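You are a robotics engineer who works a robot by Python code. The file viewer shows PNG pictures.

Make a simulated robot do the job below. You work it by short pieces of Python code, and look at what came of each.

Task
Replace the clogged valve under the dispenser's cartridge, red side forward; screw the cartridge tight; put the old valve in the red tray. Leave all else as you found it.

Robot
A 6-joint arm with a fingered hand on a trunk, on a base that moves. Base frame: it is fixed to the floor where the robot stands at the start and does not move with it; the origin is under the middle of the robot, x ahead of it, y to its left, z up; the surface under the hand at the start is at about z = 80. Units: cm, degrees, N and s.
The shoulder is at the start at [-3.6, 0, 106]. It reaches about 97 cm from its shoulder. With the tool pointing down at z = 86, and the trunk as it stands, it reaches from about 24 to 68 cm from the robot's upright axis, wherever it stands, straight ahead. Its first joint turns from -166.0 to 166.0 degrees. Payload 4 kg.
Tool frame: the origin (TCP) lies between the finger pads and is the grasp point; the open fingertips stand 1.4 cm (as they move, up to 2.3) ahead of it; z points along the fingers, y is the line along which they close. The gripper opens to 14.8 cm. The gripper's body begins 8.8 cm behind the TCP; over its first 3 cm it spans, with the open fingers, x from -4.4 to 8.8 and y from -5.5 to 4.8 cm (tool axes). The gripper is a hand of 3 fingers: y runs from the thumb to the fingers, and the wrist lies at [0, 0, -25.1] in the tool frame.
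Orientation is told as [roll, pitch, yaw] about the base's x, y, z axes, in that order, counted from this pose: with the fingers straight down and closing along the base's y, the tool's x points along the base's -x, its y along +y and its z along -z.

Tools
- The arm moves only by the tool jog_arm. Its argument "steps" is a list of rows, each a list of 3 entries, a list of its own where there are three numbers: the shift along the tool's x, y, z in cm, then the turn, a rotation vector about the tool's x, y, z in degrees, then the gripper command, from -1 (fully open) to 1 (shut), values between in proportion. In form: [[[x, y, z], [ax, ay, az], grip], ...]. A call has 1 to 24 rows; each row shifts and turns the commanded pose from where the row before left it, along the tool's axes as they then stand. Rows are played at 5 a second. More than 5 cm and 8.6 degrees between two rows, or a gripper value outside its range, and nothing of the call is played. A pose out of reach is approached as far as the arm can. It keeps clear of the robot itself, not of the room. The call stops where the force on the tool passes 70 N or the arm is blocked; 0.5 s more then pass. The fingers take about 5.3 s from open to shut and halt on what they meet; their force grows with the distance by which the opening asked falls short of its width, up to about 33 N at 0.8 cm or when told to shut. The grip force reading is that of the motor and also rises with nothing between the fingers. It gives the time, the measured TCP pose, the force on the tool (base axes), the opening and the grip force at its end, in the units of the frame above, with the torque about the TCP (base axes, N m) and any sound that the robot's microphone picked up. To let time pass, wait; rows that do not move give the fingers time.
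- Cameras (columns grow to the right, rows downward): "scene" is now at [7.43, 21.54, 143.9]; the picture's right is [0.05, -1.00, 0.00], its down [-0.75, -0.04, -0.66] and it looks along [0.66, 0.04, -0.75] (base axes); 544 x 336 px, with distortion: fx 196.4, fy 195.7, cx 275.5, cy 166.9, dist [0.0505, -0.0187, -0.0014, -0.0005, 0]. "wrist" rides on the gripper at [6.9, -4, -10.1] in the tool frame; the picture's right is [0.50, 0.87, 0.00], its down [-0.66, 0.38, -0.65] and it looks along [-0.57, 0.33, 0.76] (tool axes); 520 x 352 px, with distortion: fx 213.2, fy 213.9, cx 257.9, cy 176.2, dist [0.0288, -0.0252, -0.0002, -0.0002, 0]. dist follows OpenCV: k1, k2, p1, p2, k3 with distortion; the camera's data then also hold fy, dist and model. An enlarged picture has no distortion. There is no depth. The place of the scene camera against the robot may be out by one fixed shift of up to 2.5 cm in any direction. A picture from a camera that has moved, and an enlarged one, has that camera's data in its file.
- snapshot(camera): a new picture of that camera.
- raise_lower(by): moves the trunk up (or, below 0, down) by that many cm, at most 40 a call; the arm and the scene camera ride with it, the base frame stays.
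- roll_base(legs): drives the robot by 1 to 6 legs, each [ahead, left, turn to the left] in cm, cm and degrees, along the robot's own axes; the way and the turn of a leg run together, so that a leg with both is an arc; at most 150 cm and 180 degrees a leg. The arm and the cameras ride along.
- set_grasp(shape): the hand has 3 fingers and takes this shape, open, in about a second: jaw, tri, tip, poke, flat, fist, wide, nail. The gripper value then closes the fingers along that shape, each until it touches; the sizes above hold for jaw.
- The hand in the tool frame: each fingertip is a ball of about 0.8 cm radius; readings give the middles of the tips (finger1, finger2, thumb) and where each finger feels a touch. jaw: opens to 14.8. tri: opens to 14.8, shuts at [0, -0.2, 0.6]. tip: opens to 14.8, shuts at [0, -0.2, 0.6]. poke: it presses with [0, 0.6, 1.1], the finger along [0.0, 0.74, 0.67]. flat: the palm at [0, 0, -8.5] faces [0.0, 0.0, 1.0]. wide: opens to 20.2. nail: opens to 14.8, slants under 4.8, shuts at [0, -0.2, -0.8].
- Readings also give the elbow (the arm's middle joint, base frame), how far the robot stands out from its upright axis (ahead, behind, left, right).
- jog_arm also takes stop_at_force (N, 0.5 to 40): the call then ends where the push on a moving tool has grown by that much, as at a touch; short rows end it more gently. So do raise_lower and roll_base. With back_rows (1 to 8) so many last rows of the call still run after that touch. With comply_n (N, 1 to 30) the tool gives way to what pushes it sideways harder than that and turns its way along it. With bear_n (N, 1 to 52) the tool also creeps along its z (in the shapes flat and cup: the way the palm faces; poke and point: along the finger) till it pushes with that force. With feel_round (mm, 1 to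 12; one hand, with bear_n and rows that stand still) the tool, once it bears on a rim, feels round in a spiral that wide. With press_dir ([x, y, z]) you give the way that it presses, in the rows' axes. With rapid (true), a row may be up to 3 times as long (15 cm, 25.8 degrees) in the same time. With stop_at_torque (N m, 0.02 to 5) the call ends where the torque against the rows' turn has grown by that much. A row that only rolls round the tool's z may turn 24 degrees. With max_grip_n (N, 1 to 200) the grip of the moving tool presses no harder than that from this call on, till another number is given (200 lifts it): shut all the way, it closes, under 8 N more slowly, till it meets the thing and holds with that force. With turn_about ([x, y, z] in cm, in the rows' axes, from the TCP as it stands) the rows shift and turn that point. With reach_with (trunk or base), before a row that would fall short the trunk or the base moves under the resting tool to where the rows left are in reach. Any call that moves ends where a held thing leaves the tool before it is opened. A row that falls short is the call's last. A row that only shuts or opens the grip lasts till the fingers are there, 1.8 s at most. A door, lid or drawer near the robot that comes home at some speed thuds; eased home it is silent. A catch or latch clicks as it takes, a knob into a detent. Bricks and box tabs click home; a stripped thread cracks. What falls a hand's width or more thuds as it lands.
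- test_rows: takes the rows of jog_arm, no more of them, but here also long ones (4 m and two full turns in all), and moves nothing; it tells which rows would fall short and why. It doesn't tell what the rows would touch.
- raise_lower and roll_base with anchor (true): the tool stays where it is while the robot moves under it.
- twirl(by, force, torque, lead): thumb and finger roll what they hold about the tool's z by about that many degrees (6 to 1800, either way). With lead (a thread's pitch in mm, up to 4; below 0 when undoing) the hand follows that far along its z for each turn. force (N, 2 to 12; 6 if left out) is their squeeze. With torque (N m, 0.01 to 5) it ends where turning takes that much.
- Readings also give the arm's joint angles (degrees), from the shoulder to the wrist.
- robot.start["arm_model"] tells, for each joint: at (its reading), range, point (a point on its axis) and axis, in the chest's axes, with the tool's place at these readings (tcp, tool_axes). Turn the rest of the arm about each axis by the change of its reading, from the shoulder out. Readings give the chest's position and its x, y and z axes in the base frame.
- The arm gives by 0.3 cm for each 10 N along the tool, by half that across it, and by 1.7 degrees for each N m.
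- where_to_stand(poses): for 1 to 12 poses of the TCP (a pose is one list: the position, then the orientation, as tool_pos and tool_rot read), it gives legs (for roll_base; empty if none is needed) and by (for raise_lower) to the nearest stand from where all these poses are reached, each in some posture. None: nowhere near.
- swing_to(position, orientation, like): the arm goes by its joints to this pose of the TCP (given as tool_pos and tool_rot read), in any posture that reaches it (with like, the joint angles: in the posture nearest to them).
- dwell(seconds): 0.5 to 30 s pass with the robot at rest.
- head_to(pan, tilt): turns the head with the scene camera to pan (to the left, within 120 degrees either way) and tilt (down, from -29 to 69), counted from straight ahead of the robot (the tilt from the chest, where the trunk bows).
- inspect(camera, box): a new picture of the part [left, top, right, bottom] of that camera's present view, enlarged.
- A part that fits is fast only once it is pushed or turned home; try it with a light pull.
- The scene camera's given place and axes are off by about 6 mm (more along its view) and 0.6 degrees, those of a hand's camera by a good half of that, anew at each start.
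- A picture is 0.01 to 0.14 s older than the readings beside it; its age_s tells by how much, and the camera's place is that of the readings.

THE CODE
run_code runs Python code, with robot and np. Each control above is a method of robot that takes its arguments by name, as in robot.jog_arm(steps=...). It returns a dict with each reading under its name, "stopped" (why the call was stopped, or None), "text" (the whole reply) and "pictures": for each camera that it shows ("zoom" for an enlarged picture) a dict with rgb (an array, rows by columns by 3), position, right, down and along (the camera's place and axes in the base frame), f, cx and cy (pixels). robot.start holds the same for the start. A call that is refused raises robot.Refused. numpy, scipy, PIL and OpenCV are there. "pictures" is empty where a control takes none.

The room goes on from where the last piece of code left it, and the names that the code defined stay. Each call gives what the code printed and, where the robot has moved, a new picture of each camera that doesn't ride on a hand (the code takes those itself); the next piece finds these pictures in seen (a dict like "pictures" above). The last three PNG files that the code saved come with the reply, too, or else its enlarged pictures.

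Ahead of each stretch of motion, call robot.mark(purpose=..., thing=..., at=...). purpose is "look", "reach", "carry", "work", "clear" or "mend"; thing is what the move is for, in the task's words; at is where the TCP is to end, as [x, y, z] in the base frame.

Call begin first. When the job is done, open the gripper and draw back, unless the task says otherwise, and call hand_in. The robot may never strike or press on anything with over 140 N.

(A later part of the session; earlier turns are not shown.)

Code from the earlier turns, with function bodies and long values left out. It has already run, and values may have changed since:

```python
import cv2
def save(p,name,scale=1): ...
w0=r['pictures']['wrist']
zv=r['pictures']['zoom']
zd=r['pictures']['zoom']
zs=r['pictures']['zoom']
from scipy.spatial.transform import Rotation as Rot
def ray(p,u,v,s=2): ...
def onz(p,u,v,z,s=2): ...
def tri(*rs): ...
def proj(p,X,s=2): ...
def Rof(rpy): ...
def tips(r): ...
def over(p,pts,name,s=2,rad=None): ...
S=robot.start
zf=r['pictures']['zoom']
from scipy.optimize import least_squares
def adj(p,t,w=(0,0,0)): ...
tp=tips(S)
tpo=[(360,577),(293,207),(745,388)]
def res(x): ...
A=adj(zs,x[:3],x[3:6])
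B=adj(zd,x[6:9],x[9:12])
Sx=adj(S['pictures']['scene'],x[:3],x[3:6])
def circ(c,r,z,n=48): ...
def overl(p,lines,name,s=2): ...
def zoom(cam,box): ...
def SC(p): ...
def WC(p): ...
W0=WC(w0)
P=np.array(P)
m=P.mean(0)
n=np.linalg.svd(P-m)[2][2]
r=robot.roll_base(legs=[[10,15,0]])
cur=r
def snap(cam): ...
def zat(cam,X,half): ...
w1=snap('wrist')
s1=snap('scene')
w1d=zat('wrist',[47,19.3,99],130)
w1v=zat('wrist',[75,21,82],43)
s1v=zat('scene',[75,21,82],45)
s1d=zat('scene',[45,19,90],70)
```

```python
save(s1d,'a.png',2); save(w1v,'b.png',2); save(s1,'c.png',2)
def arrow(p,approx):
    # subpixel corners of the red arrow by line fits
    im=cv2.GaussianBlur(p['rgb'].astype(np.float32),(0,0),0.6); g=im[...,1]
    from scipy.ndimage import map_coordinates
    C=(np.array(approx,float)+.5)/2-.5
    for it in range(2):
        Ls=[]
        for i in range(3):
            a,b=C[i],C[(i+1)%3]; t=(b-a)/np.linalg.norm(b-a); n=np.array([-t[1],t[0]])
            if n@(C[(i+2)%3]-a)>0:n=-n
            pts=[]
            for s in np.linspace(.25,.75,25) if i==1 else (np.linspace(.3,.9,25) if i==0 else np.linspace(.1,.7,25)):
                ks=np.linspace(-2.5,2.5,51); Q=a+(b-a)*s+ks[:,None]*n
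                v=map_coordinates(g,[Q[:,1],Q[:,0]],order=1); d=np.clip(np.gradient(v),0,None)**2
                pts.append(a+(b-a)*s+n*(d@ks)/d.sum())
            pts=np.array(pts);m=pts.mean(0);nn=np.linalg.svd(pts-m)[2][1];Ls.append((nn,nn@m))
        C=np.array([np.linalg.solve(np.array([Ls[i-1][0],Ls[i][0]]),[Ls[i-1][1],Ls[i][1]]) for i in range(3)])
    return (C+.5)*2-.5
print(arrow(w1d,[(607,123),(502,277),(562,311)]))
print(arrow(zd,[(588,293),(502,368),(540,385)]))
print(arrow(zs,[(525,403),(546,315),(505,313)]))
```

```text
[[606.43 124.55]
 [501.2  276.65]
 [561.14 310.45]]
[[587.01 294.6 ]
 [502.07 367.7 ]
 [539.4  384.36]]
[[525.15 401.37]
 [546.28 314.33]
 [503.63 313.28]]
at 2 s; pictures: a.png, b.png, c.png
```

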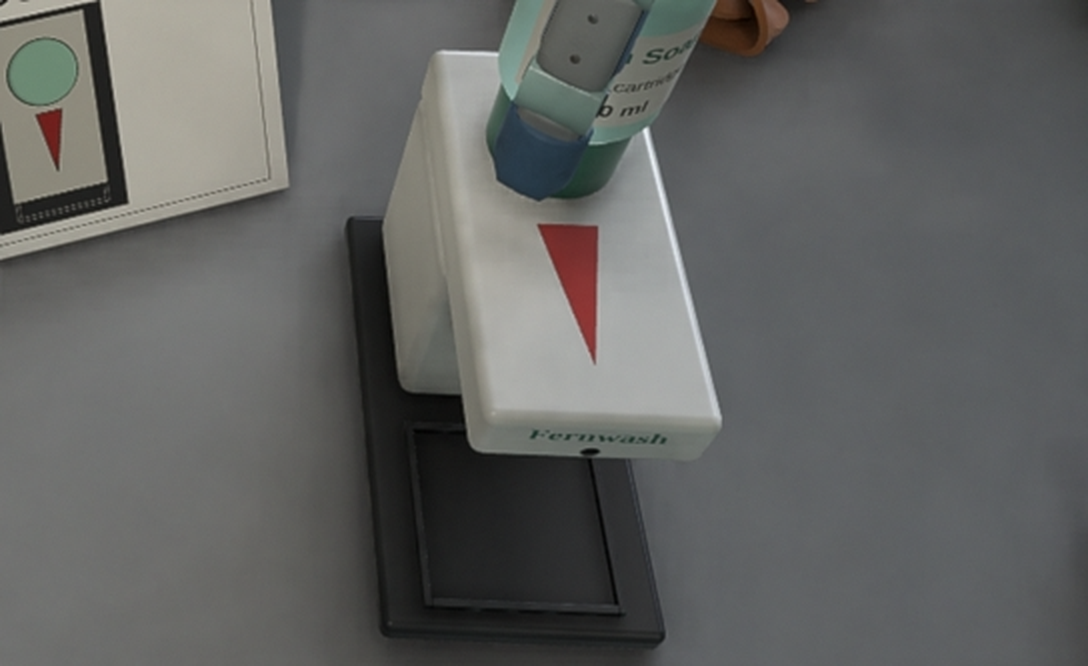

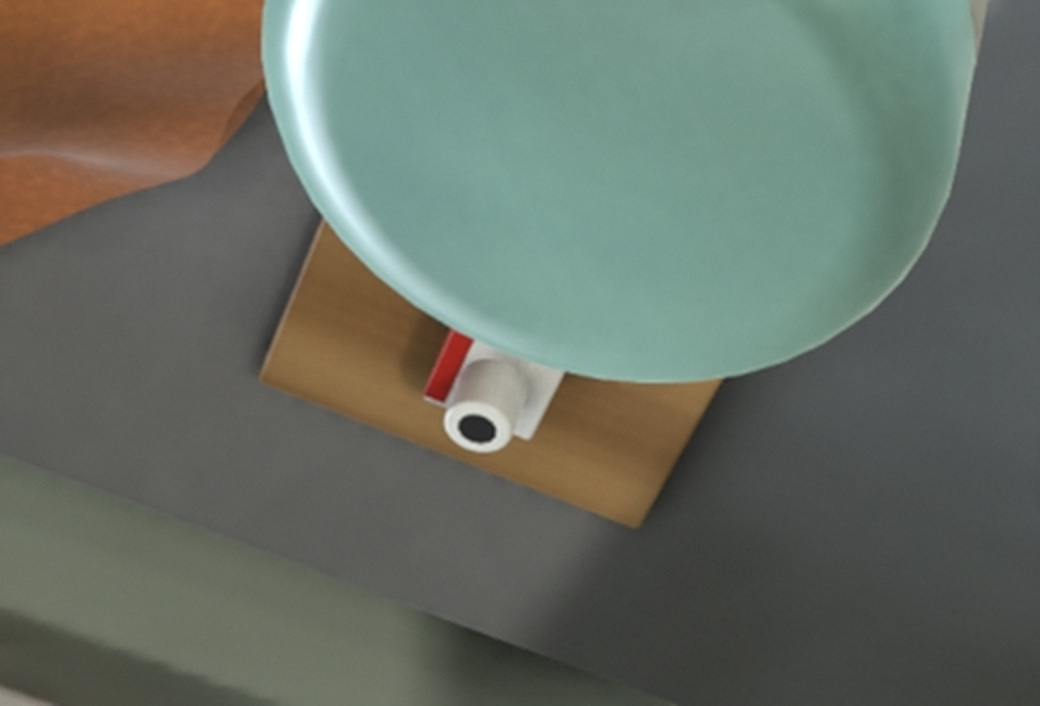

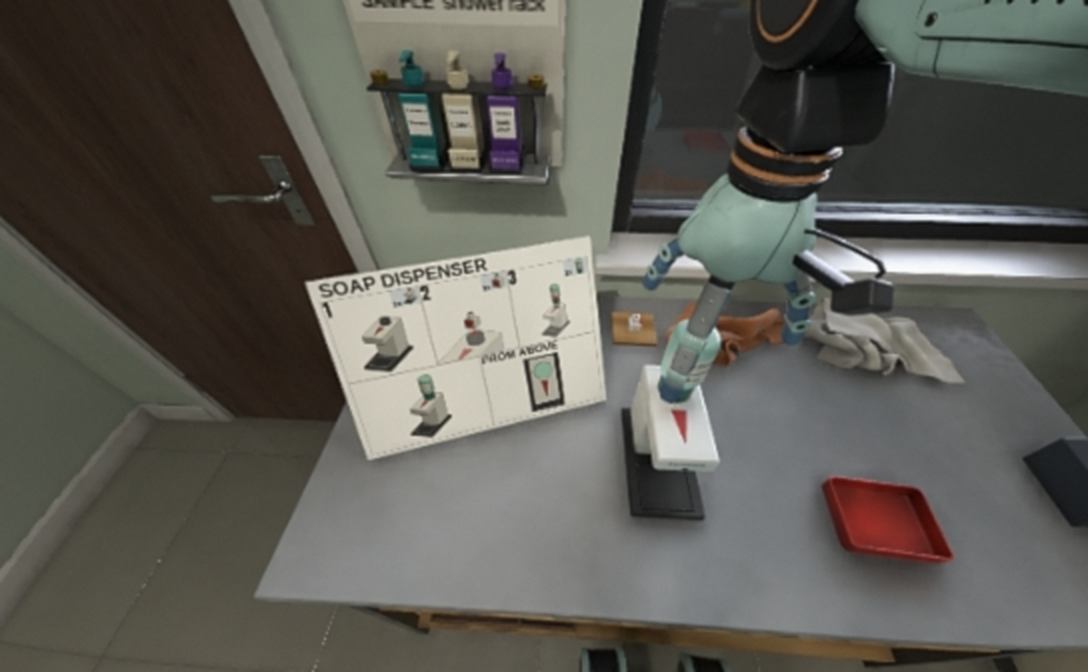

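```python
OBS=[]
def ob(cam,p,name,uv,sig=1.5): OBS.append((cam,p,name,np.array(uv,float),sig))
def obarrow(cam,p,approx):
    C=arrow(p,approx)
    for n,uv in zip(('at','ar','al'),C): ob(cam,p,n,uv,1.5)
    return C
obarrow('w',w1d,[(607,123),(502,277),(562,311)]);obarrow('w',zd,[(588,293),(502,368),(540,385)])
obarrow('s',zs,[(525,403),(546,315),(505,313)]);obarrow('s',s1d,[(595,366),(598,226),(537,224)])
ob('w',zv,'stem',(501,511),3);ob('w',w1v,'stem',(477,427),3);ob('s',s1v,'stem',(560,276),3)
ob('w',zv,'bf-',(277,437),3);ob('w',w1v,'bf-',(260,379),3);ob('s',s1v,'bf-',(656,262),3)
ob('w',zv,'bf+',(603,553),3);ob('w',w1v,'bf+',(639,528),3);ob('s',s1v,'bf+',(414,252),3);ob('s',zs,'bf+',(445,95))
ob('w',zv,'bn-',(421,218),3);ob('s',s1v,'bn-',(685,446),3)
ob('w',zv,'bn+',(767,347),3);ob('s',s1v,'bn+',(423,436),3)
ob('w',zv,'vb-',(494,357),3);ob('s',s1v,'vb-',(583,369),3)
ob('w',zv,'vb+',(581,388),3);ob('s',s1v,'vb+',(515,366),3)
ob('w',zv,'vt-',(481,418),3);ob('s',s1v,'vt-',(591,333),3)
ob('w',zv,'vt+',(575,451),3);ob('s',s1v,'vt+',(521,330),3)
ob('w',w1d,'sh_br',(616,456));ob('s',s1d,'sh_br',(289,187));ob('s',zs,'sh_br',(394,328))
ob('w',w1,'sh_tr',(461,528));ob('s',s1,'sh_tr',(590,236));ob('s',S['pictures']['scene'],'sh_tr',(505,202))
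ob('w',w1d,'cl',(146,644));ob('w',zd,'cl',(140,509));ob('s',zs,'cl',(680,67));ob('s',s1v,'cl',(897,189),3)
FIX=[('s',zf,t,np.array(o),8) for t,o in zip(tp,tpo)]
def cadj(p,c):
    M=np.array([p['right'],p['down'],p['along']]).T
    M2=M@Rot.from_rotvec(c[3:6],degrees=True).as_matrix()
    q=dict(p);q['position']=np.array(p['position'])+M@c[:3];q['right'],q['down'],q['along']=M2.T
    return q
CAL=np.zeros(12);PT={}
def SC(p): return cadj(p,CAL[:6])
def WC(p): return cadj(p,CAL[6:])
def BA(show=True,extra=None):
    global CAL,PT
    names=sorted({o[2] for o in OBS})
    X0=[tri(*[ray(SC(o[1]) if o[0]=='s' else WC(o[1]),*o[3]) for o in OBS if o[2]==n])[0] for n in names]
    def f(x):
        P={n:x[12+3*i:15+3*i] for i,n in enumerate(names)};out=[];cache={}
        for cam,p,n,uv,sig in OBS:
            if id(p) not in cache: cache[id(p)]=cadj(p,x[:6] if cam=='s' else x[6:12])
            out+=list((proj(cache[id(p)],P[n])-uv)/sig)
        for cam,p,X,uv,sig in FIX: out+=list((proj(cadj(p,x[:6] if cam=='s' else x[6:12]),X)-uv)/sig)
        out+=list(x[:3]/1.5)+list(x[3:6]/.5)+list(x[6:9]/.3)+list(x[9:12]/.3)
        out+=[(P['at'][2]-P['al'][2])/.03,(P['at'][2]-P['ar'][2])/.03]
        if extra: out+=extra(P)
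        return np.array(out)
    s=least_squares(f,np.r_[CAL,np.ravel(X0)],loss='soft_l1');CAL=s.x[:12]
    sd=np.sqrt(np.diag(np.linalg.inv(s.jac.T@s.jac)))
    PT={n:s.x[12+3*i:15+3*i] for i,n in enumerate(names)}
    if show:
        print('cal',CAL,'cost',round(s.cost,1),len(s.fun));print('sd',sd[:12])
        for i,n in enumerate(names):print(n,PT[n],sd[12+3*i:15+3*i])
    return s
s=BA()
c=(50.4,19.33)
L=[circ(c,2.5,95.1),circ(c,2.95,99.5),circ(c,2.95,106.5),circ(c,2.2,107.3)]
overl(WC(w1d),L,'a.png')
```

```text
cal [ 0.99  0.06 -0.06 -0.22 -0.13  0.05  0.16  0.13  0.31 -0.14 -0.05  0.04] cost 5.6 108
sd [0.25 0.25 0.39 0.26 0.24 0.17 0.25 0.18 0.32 0.23 0.23 0.18]
al [46.59 20.37 95.39] [0.29 0.2  0.32]
ar [46.62 18.19 95.39] [0.29 0.2  0.32]
at [41.16 19.17 95.39] [0.28 0.2  0.32]
bf+ [79.47 25.49 81.31] [0.4  0.27 0.45]
bf- [79.46 16.62 81.27] [0.4  0.28 0.45]
bn+ [70.79 25.53 81.06] [0.38 0.27 0.43]
bn- [70.67 16.6  81.29] [0.38 0.27 0.42]
cl [83.53  7.18 81.52] [0.6  0.32 0.59]
sh_br [56.71 27.47 80.92] [0.36 0.24 0.44]
sh_tr [ 71.13  32.36 106.76] [0.66 0.28 0.48]
stem [75.12 21.01 84.77] [0.38 0.26 0.42]
vb+ [73.92 22.19 81.42] [0.39 0.27 0.44]
vb- [73.74 19.86 81.62] [0.39 0.27 0.43]
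vt+ [73.98 22.24 83.28] [0.39 0.27 0.43]
vt- [73.95 19.83 83.32] [0.39 0.27 0.43]
at 2 s; pictures: a.png
```

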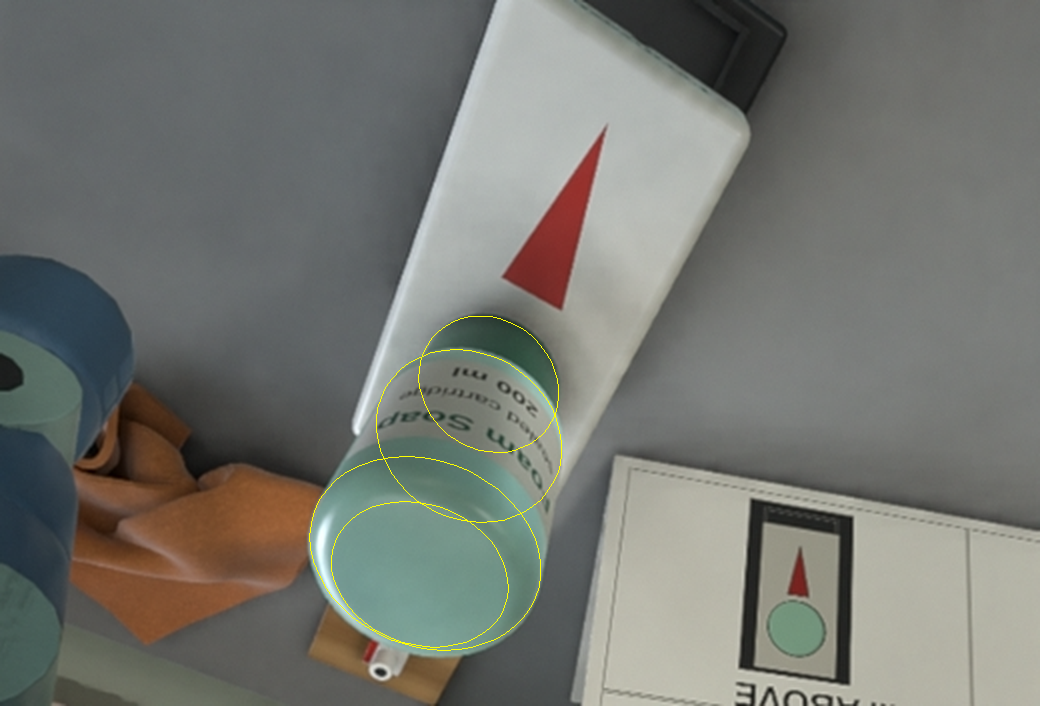

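```python
def G(gap): return float(np.clip(1-2*gap/14.8,-1,1))
def Ry(yaw): return Rof([0,0,yaw])
CMD={'p':np.array(cur['tool_pos'],float),'R':Rof(cur['tool_rot']),'yaw':0.2,'g':-1.0}
def brief(r):
    print({k:r[k] for k in ('clock','tool_pos','tool_rot','wrist_force','wrist_torque','finger_gap','finger_force','joint angles','stopped') if k in r})
    std=('clock','tool_pos','tool_rot','wrist_force','wrist_torque','finger_gap','finger_force','joint angles','shape','elbow','trunk travel','robot x','stands out','chest','head pan')
    for l in r['text'].split('\n'):
        if not l.startswith(std): print('  ',l)
def mkrows(poses):
    p,R=CMD['p'],CMD['R'];rows=[]
    for q,Rq,g in poses:
        rows.append([[round(float(v),4) for v in R.T@(q-p)],[round(float(v),4) for v in Rot.from_matrix(R.T@Rq).as_rotvec(degrees=True)],float(g)])
        p,R=q,Rq
    return rows
def sync(r):
    y=r['tool_rot'][2]; y+=360*round((CMD['yaw']-y)/360)
    CMD.update(p=np.array(r['tool_pos'],float),R=Rof(r['tool_rot']),yaw=y)
def play(P,**kw):
    # P: list of (x,y,z,yaw,grip)
    global cur
    rows=mkrows([(np.array(q[:3],float),Ry(q[3]),q[4]) for q in P])
    r=robot.jog_arm(steps=rows,**kw);cur=r
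    q=P[-1];CMD.update(p=np.array(q[:3],float),R=Ry(q[3]),yaw=q[3],g=q[4])
    brief(r);return r
def path(W,step=3.5,ang=8.3,n=None,smooth=2,ease=True):
    W=np.array([list(CMD['p'])+[CMD['yaw'],CMD['g']]]+[list(w) for w in W],float)
    for _ in range(smooth):
        if len(W)>2:
            N=[W[0]]
            for i in range(len(W)-1):
                if i>0:N.append(.75*W[i]+.25*W[i+1])
                if i<len(W)-2:N.append(.25*W[i]+.75*W[i+1])
            W=np.array(N+[W[-1]])
    d=np.maximum(np.linalg.norm(np.diff(W[:,:3],axis=0),axis=1)/step,np.abs(np.diff(W[:,3]))/ang)+1e-9
    s=np.r_[0,np.cumsum(d)]
    m=n or int(np.ceil(s[-1]+(1 if ease else 0)))
    w=np.ones(m)
    if ease and m>2:w[0]=w[-1]=.5
    t=np.cumsum(w)/w.sum()*s[-1]
    return [tuple(np.interp(x,s,W[:,k]) for k in range(5)) for x in t]
robot.mark(purpose='reach',thing='cartridge',at=[50.3,19.35,103.5])
P=path([(50.3,19.35,113,-170,G(10.5))]);print(len(P))
r=play(P)
w2d=zat('wrist',[47,19.3,99],140); save(w2d,'a.png',2); w2=snap('wrist'); save(w2,'b.png',2)
print([proj(WC(w2d),PT[n]) for n in ('at','ar','al')])
```

```text
22
{'clock': 6.9, 'tool_pos': [50.26, 19.38, 112.98], 'tool_rot': [-0.1, -0.2, -169.8], 'wrist_force': [0.9, 0.4, -0.3], 'wrist_torque': [-0.03, -0.02, 0.02], 'finger_gap': 10.23, 'finger_force': 0.0, 'joint angles': [-6.7, -0.5, 0.0, 93.8, -1.1, 76.9, 86.8], 'stopped': None}
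   fingertips: [[5.05, 2.96, 0.62], [-5.03, 2.92, 0.54], [-0.02, -5.93, 0.61]]
   joints allow a turn about the tool's z of: [80.0, -260.0]
[array([433.85, 419.01]), array([541.5 , 329.19]), array([491.01, 289.69])]
at 7 s; pictures: scene, a.png, b.png
```

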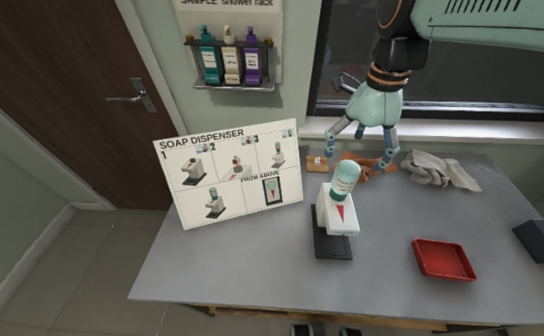

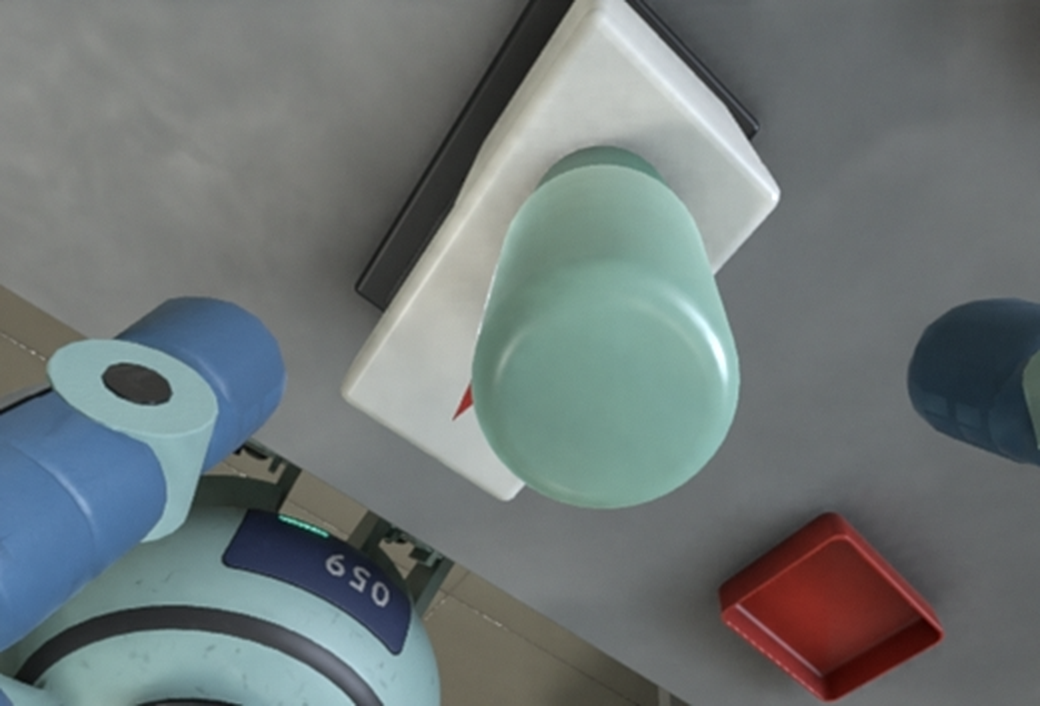

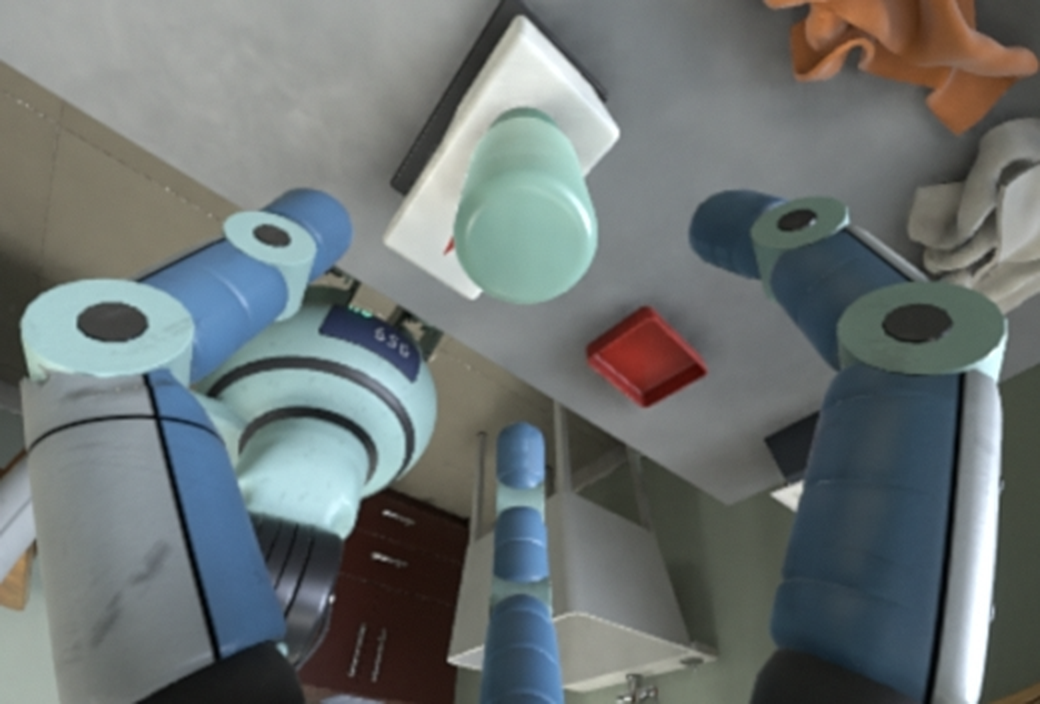

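```python
ob('w',w2d,'at',(452.5,421),2);ob('w',w2,'cl',(959,134),2)
s=BA()
s2c=zat('scene',[50.3,19.3,103],50)
c=PT['at'][:2]+((PT['al']+PT['ar'])/2-PT['at'])[:2]*(9.15/5.45);print(c)
z0=PT['at'][2]
L=[circ(c,2.5,z0),circ(c,2.95,z0+4.3),circ(c,2.95,z0+11.4),circ(c,2.2,z0+12.2)]
overl(WC(w1d),L,'a.png');overl(WC(w2d),L,'b.png');overl(SC(s2c),L,'c.png')
```

```text
cal [ 0.62  0.59  0.02  0.36  0.53 -0.3   0.3   0.01  0.23 -0.33 -0.86 -0.5 ] cost 134.8 112
sd [0.33 0.33 0.22 0.35 0.3  0.21 0.23 0.17 0.21 0.27 0.36 0.27]
al [46.78 20.   95.35] [0.06 0.06 0.25]
ar [46.81 17.82 95.36] [0.06 0.06 0.25]
at [41.31 18.83 95.35] [0.05 0.05 0.25]
bf+ [79.9  24.88 81.54] [0.29 0.17 0.47]
bf- [79.85 15.99 81.64] [0.29 0.18 0.48]
bn+ [71.2  24.94 81.19] [0.25 0.17 0.43]
bn- [71.03 15.99 81.55] [0.25 0.17 0.43]
cl [83.79  6.53 82.16] [0.58 0.25 0.67]
sh_br [57.08 26.93 80.9 ] [0.21 0.13 0.4 ]
sh_tr [ 71.18  32.09 106.94] [0.62 0.21 0.47]
stem [75.49 20.45 85.02] [0.24 0.15 0.44]
vb+ [74.31 21.59 81.64] [0.27 0.17 0.44]
vb- [74.11 19.25 81.88] [0.27 0.17 0.44]
vt+ [74.34 21.66 83.51] [0.26 0.16 0.43]
vt- [74.31 19.25 83.58] [0.26 0.16 0.44]
[50.51 18.97]
at 7 s; pictures: a.png, b.png, c.png
```

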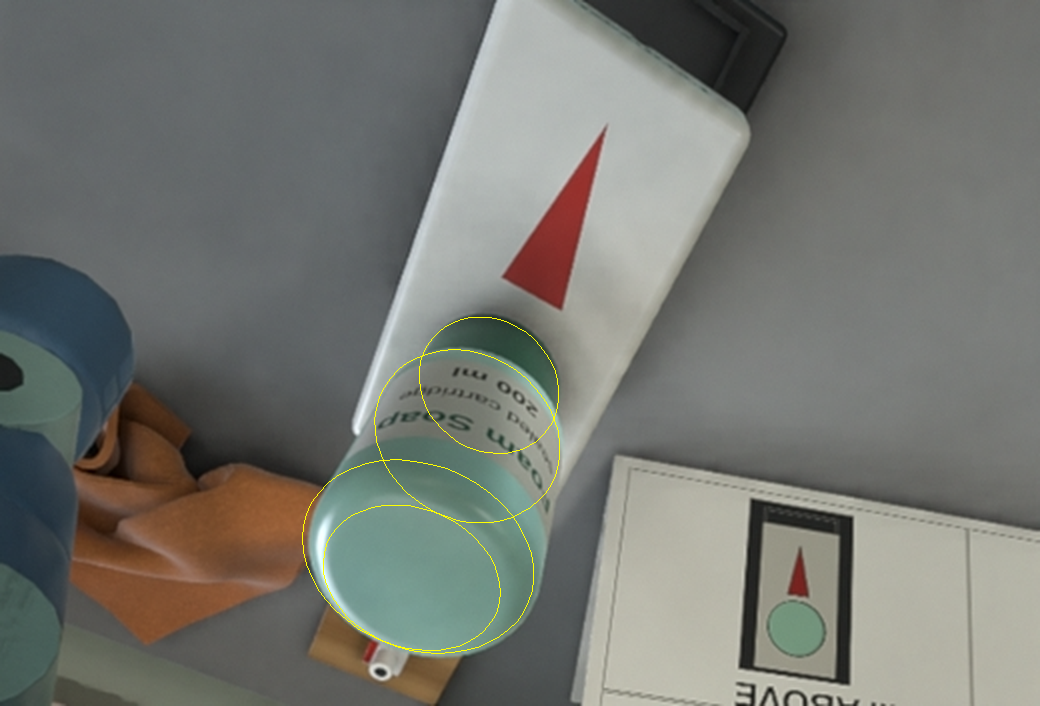

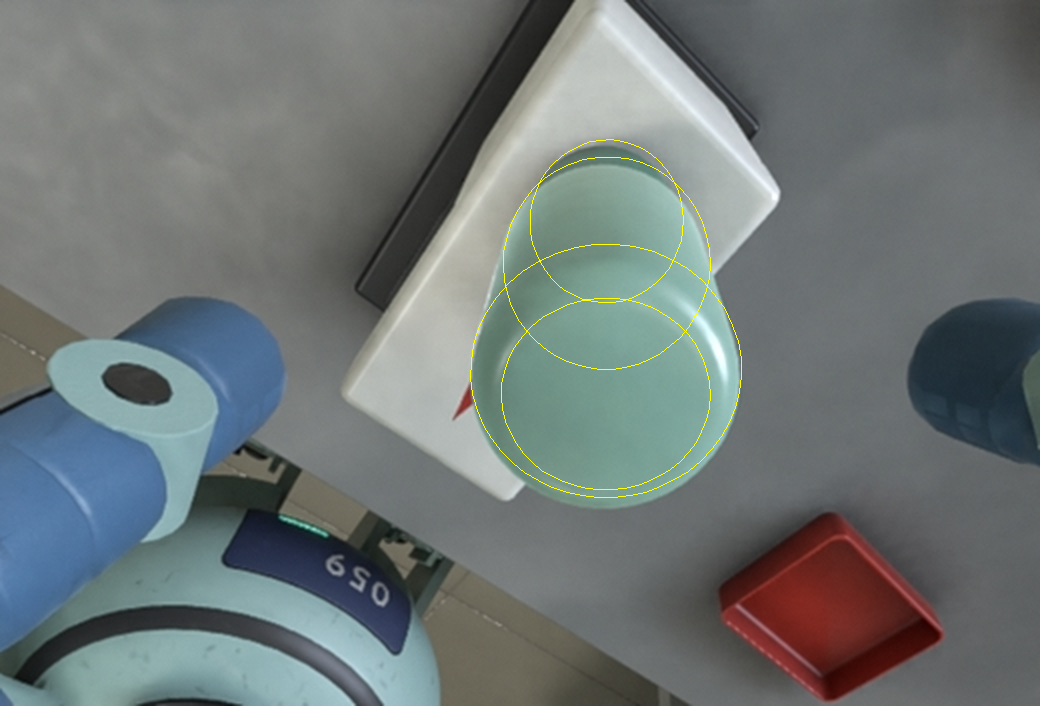

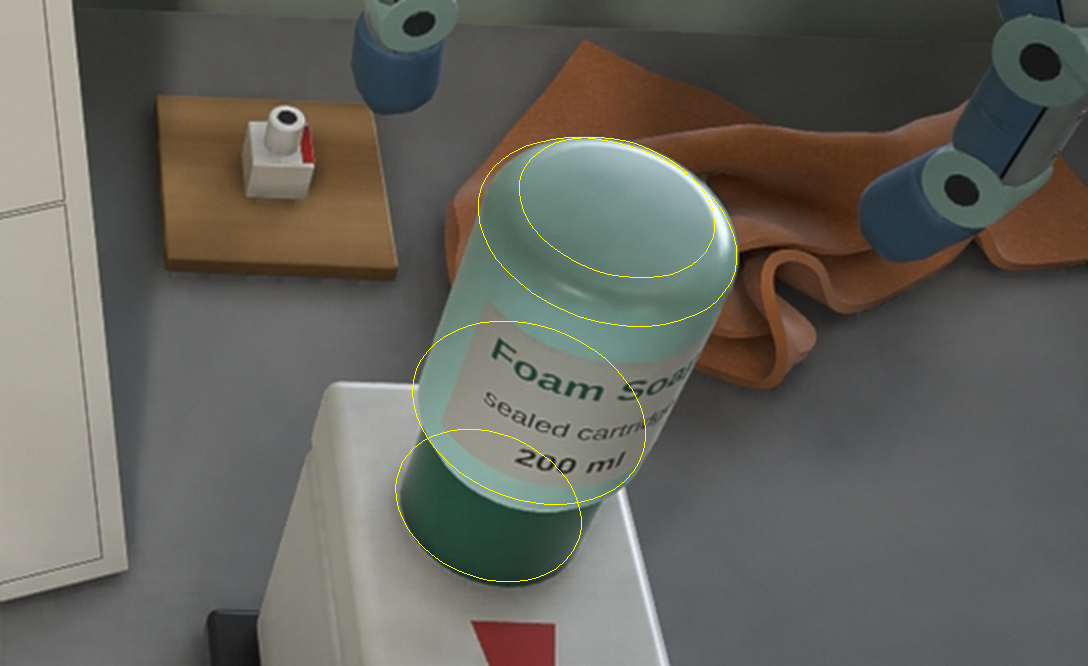

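```python
OBS[:]=[o for o in OBS if not(o[1] is w2 and o[2]=='cl')]
ob('w',w2d,'base+',(356,289),3);ob('w',w1d,'base+',(786,32),3);ob('w',zd,'base+',(676,136),3);ob('s',s1d,'base+',(380,630),4)
s=BA()
# outline points of the cartridge's straight sides
SIL=[('w',w2d,[(497,262),(487,305),(477,345),(703,240),(716,282),(730,327)]),
('w',w1d,[(375,400),(350,443),(327,485),(561,475),(553,520),(546,560)]),
('s',s2c,[(470,235),(445,295),(425,350),(720,305),(680,380),(645,445)])]
def silres(c):
    out=[]
    for cam,p,U in SIL:
        q=SC(p) if cam=='s' else WC(p)
        for uv in U:
            o,d=ray(q,*uv);n=np.array([-d[1],d[0]]);n/=np.linalg.norm(n);out.append(abs(n@(c[:2]-o[:2]))-c[2])
    return out
ss=least_squares(silres,[50.4,19.2,2.9]);print(ss.x,ss.fun)
c=ss.x[:2];z0=PT['at'][2]
L=[circ(c,2.45,z0),circ(c,ss.x[2],z0+4.3),circ(c,ss.x[2],z0+11.4),circ(c,2.2,z0+12.2)]
overl(WC(w1d),L,'a.png');overl(WC(w2d),L,'b.png');overl(SC(s2c),L,'c.png')
```

```text
cal [ 1.05  0.14  0.19 -0.19  0.09 -0.05 -0.08  0.03  0.43 -0.09 -0.24 -0.02] cost 7.2 118
sd [0.24 0.23 0.21 0.23 0.21 0.16 0.13 0.16 0.2  0.19 0.19 0.15]
al [46.76 20.05 95.17] [0.06 0.05 0.24]
ar [46.79 17.87 95.17] [0.06 0.05 0.24]
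at [41.32 18.86 95.17] [0.05 0.04 0.23]
base+ [36.79 24.19 80.92] [0.09 0.09 0.37]
bf+ [79.71 25.09 81.07] [0.26 0.11 0.41]
bf- [79.67 16.21 81.08] [0.26 0.12 0.4 ]
bn+ [71.01 25.14 80.83] [0.22 0.12 0.38]
bn- [70.86 16.2  81.09] [0.23 0.11 0.38]
cl [83.73  6.76 81.37] [0.52 0.19 0.56]
sh_br [56.9  27.1  80.68] [0.19 0.08 0.39]
sh_tr [ 71.35  32.08 106.54] [0.61 0.21 0.45]
stem [75.34 20.62 84.56] [0.22 0.1  0.38]
vb+ [74.13 21.8  81.21] [0.24 0.12 0.39]
vb- [73.94 19.46 81.42] [0.24 0.12 0.39]
vt+ [74.19 21.85 83.06] [0.24 0.12 0.38]
vt- [74.16 19.44 83.11] [0.24 0.12 0.38]
[50.34 19.03  2.92] [ 0.01 -0.03 -0.05  0.   -0.01 -0.03  0.09  0.07  0.02  0.05  0.04  0.04 -0.07  0.01  0.03 -0.01 -0.05 -0.09]
at 7 s; pictures: a.png, b.png, c.png
```

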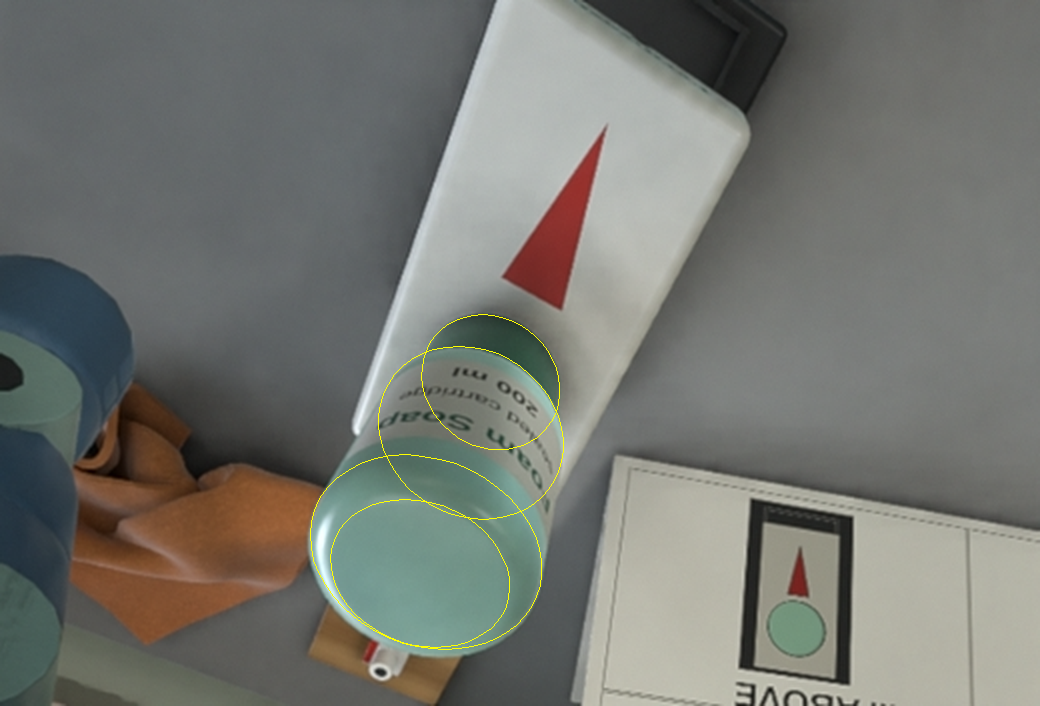

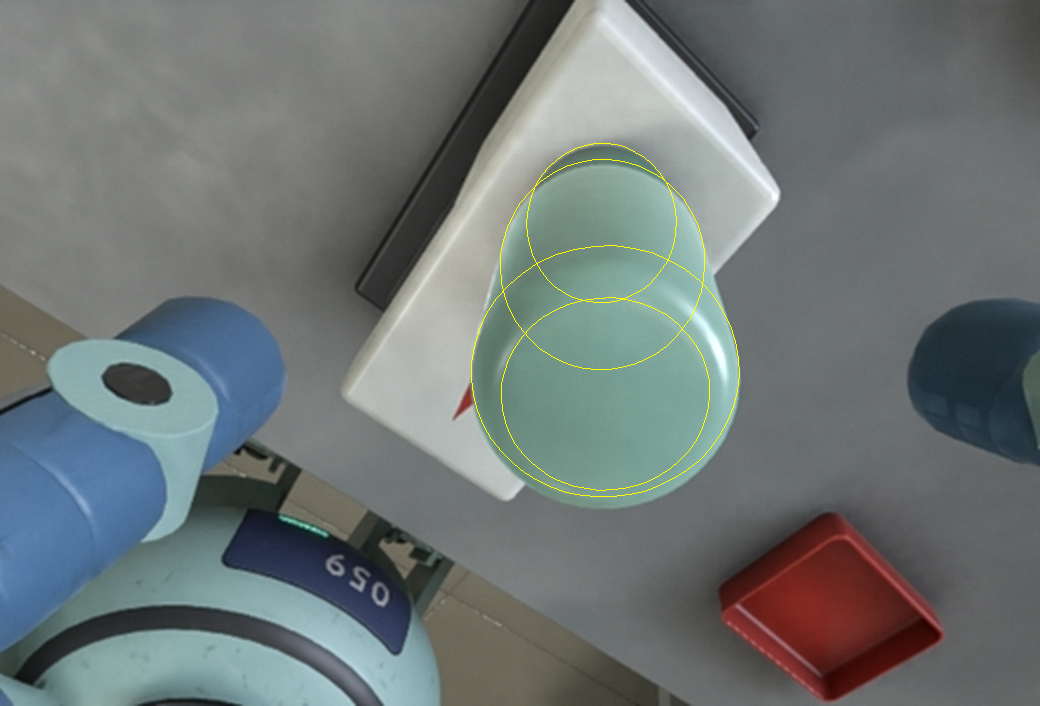

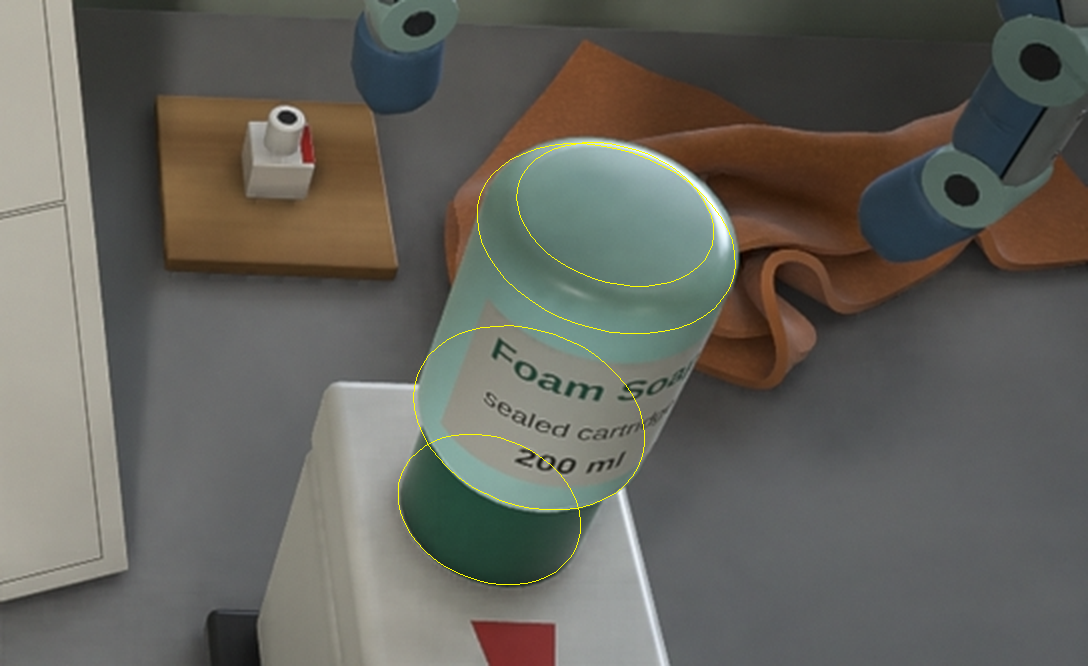

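```python
AX=np.array([50.34,19.03])
robot.mark(purpose='reach',thing='cartridge',at=[*AX,103.3])
P=path([(*AX,103.3,-246,G(7.6))]);P+=[(*AX,103.3,-246,1.0)]*2
r=play(P)
w3=snap('wrist'); save(w3,'a.png',2); s3=zat('scene',[50.3,19.3,99],70); save(s3,'b.png',2)
```

```text
{'clock': 11.6, 'tool_pos': [50.35, 19.13, 103.04], 'tool_rot': [0.2, -0.1, 114.0], 'wrist_force': [1.8, 2.4, 0.7], 'wrist_torque': [0.02, -0.03, 0.01], 'finger_gap': 5.27, 'finger_force': 33.0, 'joint angles': [-6.0, 3.1, 0.0, 105.6, -1.0, 61.4, 162.4], 'stopped': None}
   mean force: [0.73, 1.04, 0.05]
   fingertips: [[2.93, 1.7, 0.6], [-2.88, 1.74, 0.53], [0.02, -3.18, 0.53]]
   touch: [[2.57, 1.41, 0.46], [-2.54, 1.49, 0.49], [0.03, -2.81, 0.55]]
   joints allow a turn about the tool's z of: [10.0, -330.0]
at 12 s; pictures: scene, a.png, b.png
```

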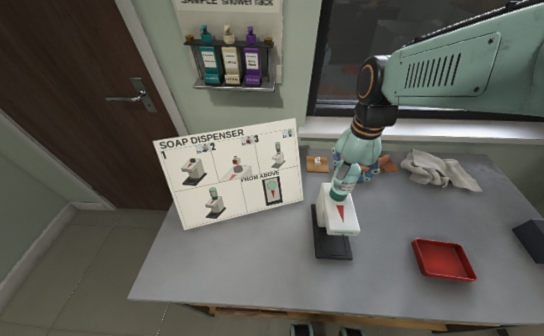

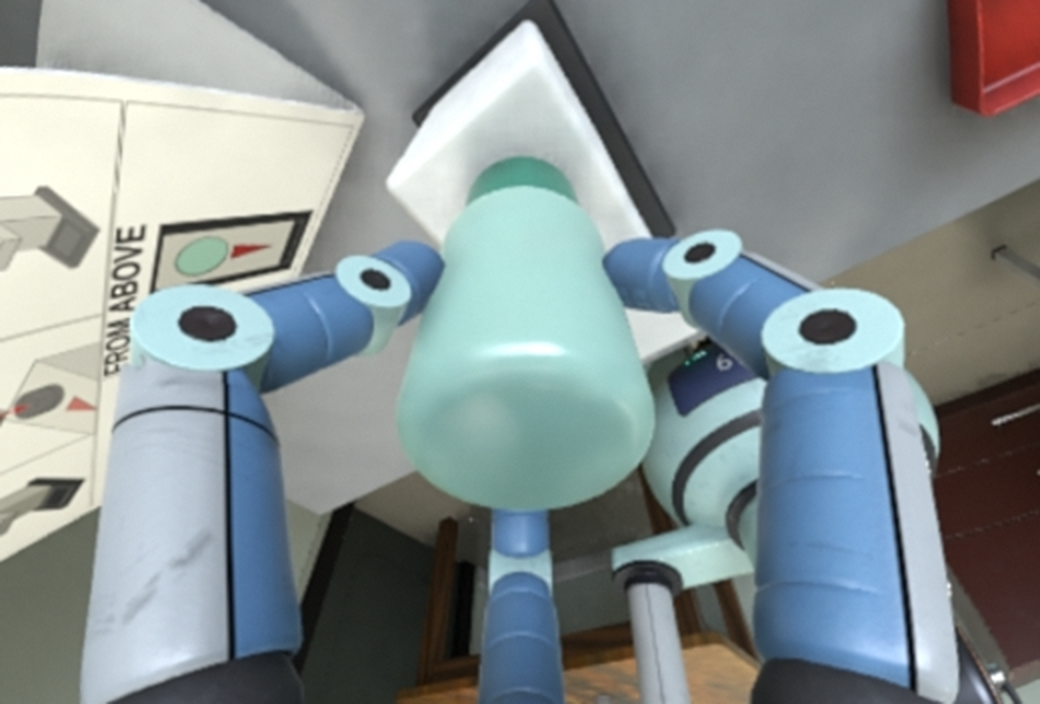

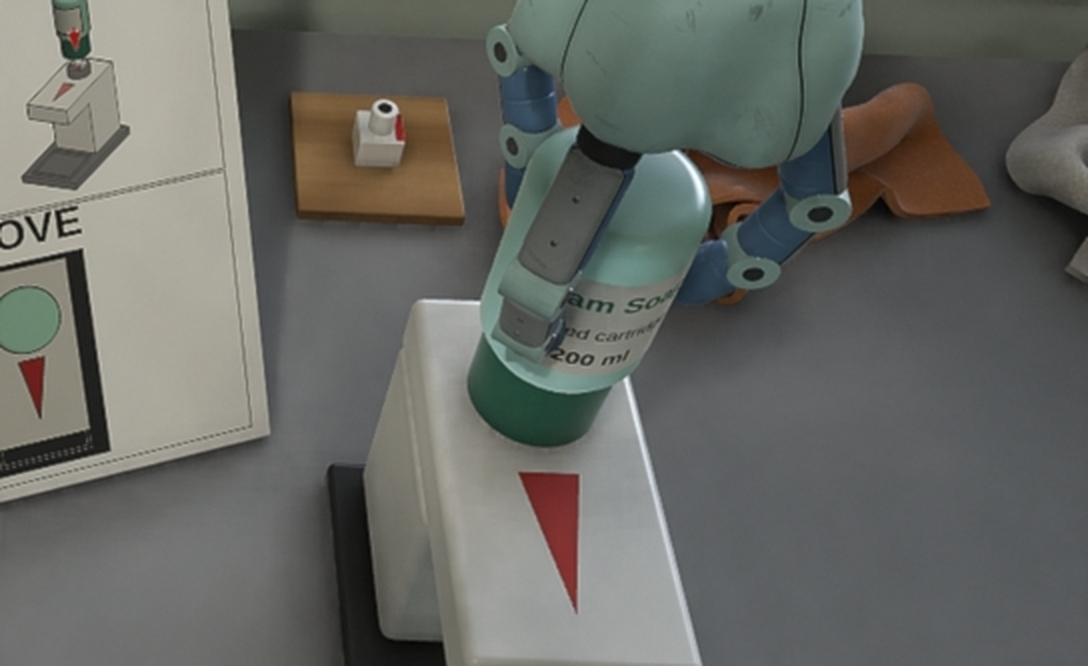

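```python
robot.mark(purpose='work',thing='cartridge',at=[*AX,103.4])
def spin(deg,dz,per=8,g=None,still=2,**kw):
    n=int(np.ceil(abs(deg)/per));p=CMD['p'];y=CMD['yaw'];g=CMD['g'] if g is None else g
    P=[(p[0],p[1],p[2]+dz*(i+1)/n,y+deg*(i+1)/n,g) for i in range(n)];P+=[P[-1]]*still
    return play(P,**kw)
r=spin(24,0.02,per=6)
s4=zat('scene',[50.3,19.3,99],70); save(s4,'b.png',2)
```

```text
{'clock': 13.0, 'tool_pos': [50.38, 19.09, 103.08], 'tool_rot': [-0.1, -0.2, 138.0], 'wrist_force': [-1.6, 2.8, -2.9], 'wrist_torque': [0.01, 0.0, -0.06], 'finger_gap': 5.28, 'finger_force': 33.2, 'joint angles': [-5.8, 3.1, 0.0, 105.5, -0.9, 61.5, 138.3], 'stopped': None}
   mean force: [-0.09, 2.4, -2.78]
   fingertips: [[2.83, 1.7, 0.5], [-2.98, 1.64, 0.46], [0.02, -3.18, 0.53]]
   touch: [[2.41, 1.53, 0.53], [-2.67, 1.49, 0.51], [0.01, -2.87, 0.49]]
   joints allow a turn about the tool's z of: [30.0, -310.0]
at 13 s; pictures: scene, b.png
```

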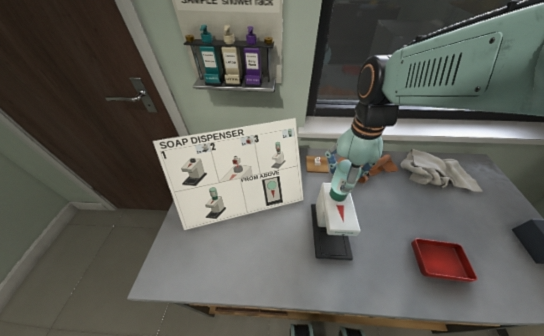

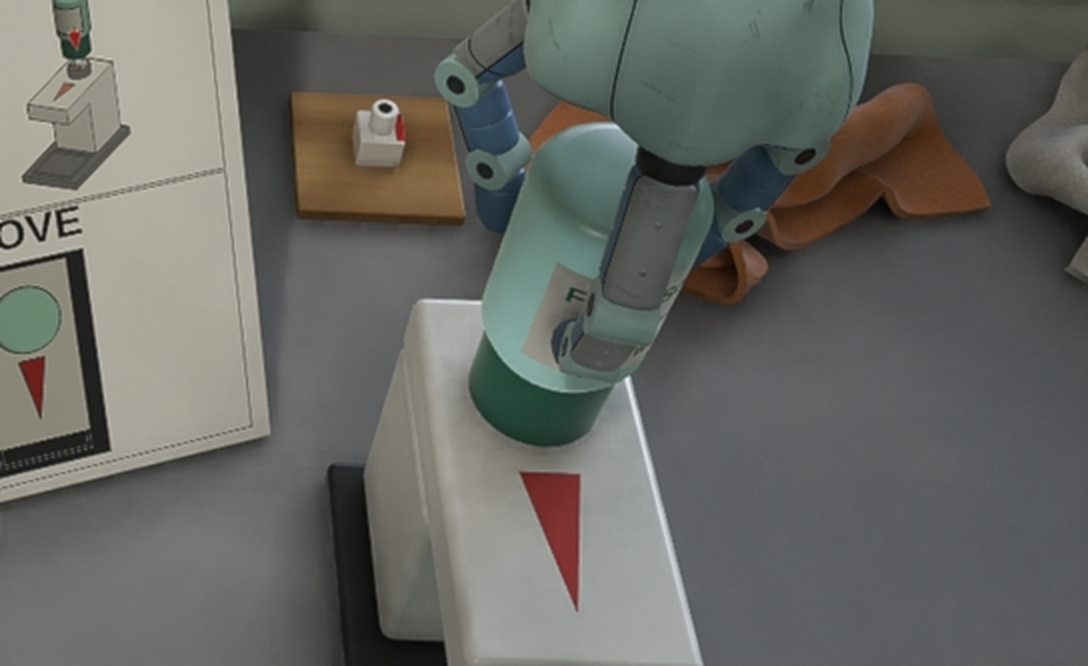

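```python
r=spin(150,0.13,per=8.4)
s4=zat('scene',[50.3,19.3,99],70); save(s4,'b.png',2)
w4=snap('wrist'); save(w4,'a.png',2); w4d=zat('wrist',[45,19,95],110)
```

```text
{'clock': 17.1, 'tool_pos': [50.2, 19.03, 103.41], 'tool_rot': [0.0, 0.2, -71.9], 'wrist_force': [-3.2, 0.8, -3.1], 'wrist_torque': [0.02, -0.04, -0.04], 'finger_gap': 5.25, 'finger_force': 33.1, 'joint angles': [-5.8, 2.8, 0.0, 105.5, -0.9, 61.6, -11.7], 'stopped': None}
   mean force: [-3.13, 1.11, -3.78]
   fingertips: [[2.91, 1.62, 0.47], [-2.84, 1.68, 0.51], [0.02, -3.18, 0.53]]
   touch: [[2.63, 1.38, 0.44], [-2.4, 1.62, 0.54], [-0.01, -2.77, 0.5]]
   joints allow a turn about the tool's z of: [180.0, -160.0]
at 17 s; pictures: scene, b.png, a.png
```

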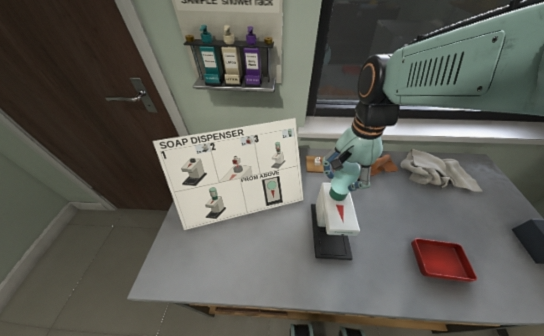

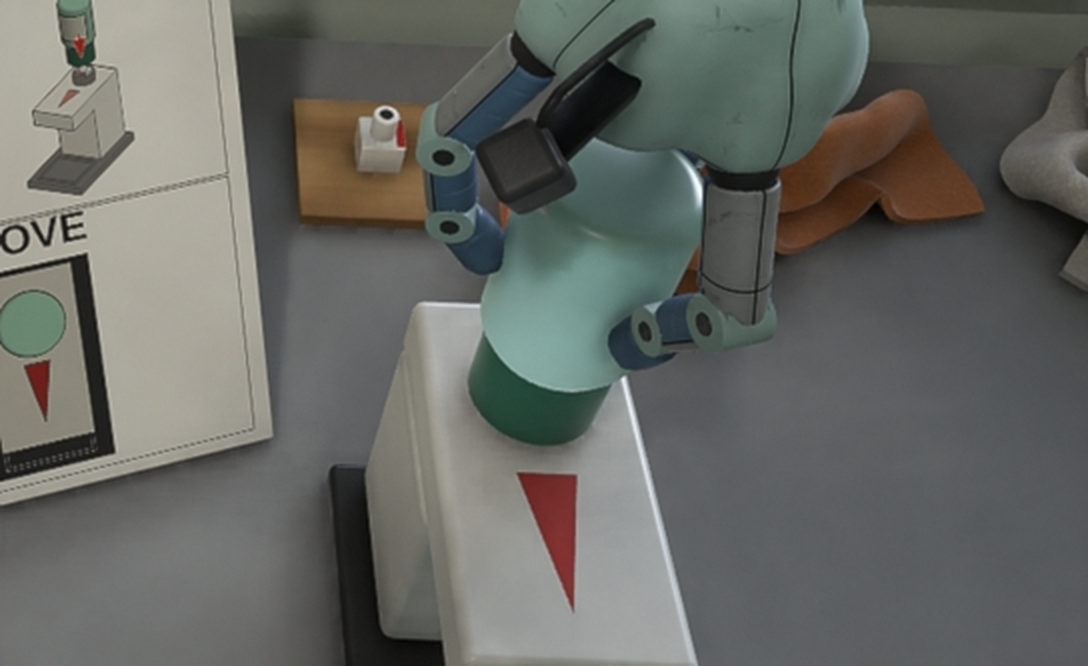

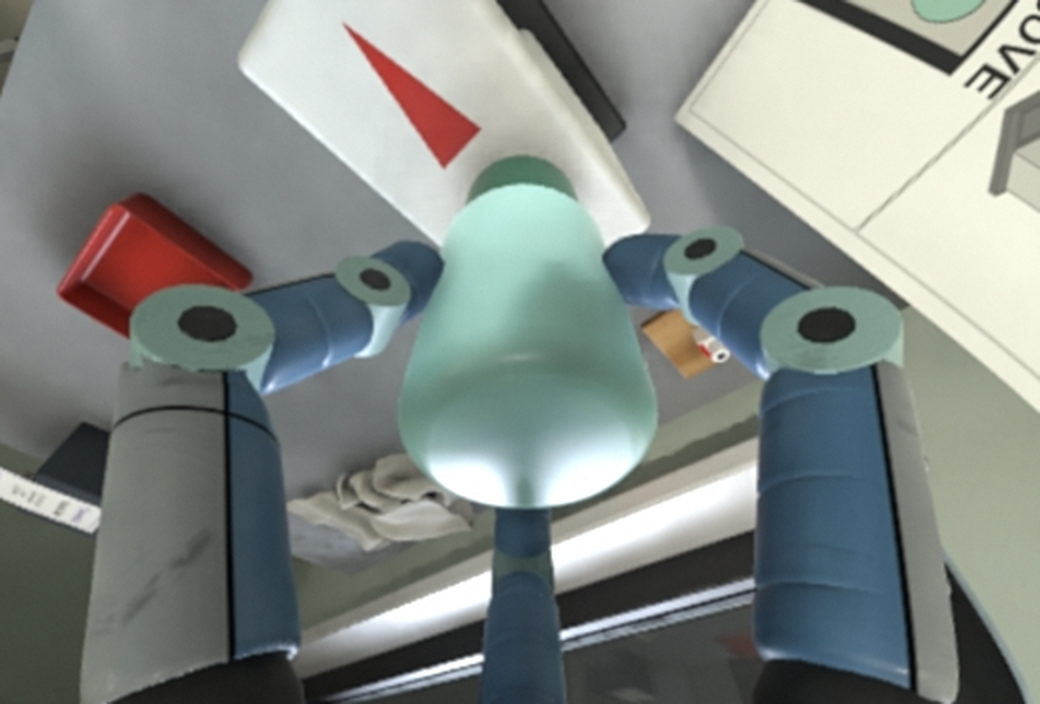

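```python
obarrow('w',w4d,[proj(WC(w4d),PT[n]) for n in ('at','ar','al')]) if False else None
w4v=zat('wrist',PT['stem'],43)
r=spin(152,0.13,per=8.5)
s5=zat('scene',[50.3,19.3,99],70); save(s5,'b.png',2)
w5=snap('wrist'); save(w5,'a.png',2); w5d=zat('wrist',[45,19,95],110)
```

```text
{'clock': 21.3, 'tool_pos': [50.39, 19.02, 103.65], 'tool_rot': [0.1, -0.2, 80.1], 'wrist_force': [-0.5, 2.7, -4.3], 'wrist_torque': [0.07, 0.11, 0.0], 'finger_gap': 5.24, 'finger_force': 33.4, 'joint angles': [-5.7, 3.0, 0.0, 105.1, -0.8, 62.0, -163.9], 'stopped': None}
   mean force: [-0.93, 2.43, -4.64]
   fingertips: [[2.81, 1.76, 0.51], [-2.93, 1.7, 0.43], [0.02, -3.18, 0.53]]
   touch: [[2.42, 1.49, 0.57], [-2.46, 1.54, 0.54], [-0.04, -2.7, 0.51]]
   joints allow a turn about the tool's z of: [330.0, -10.0]
at 21 s; pictures: scene, b.png, a.png
```

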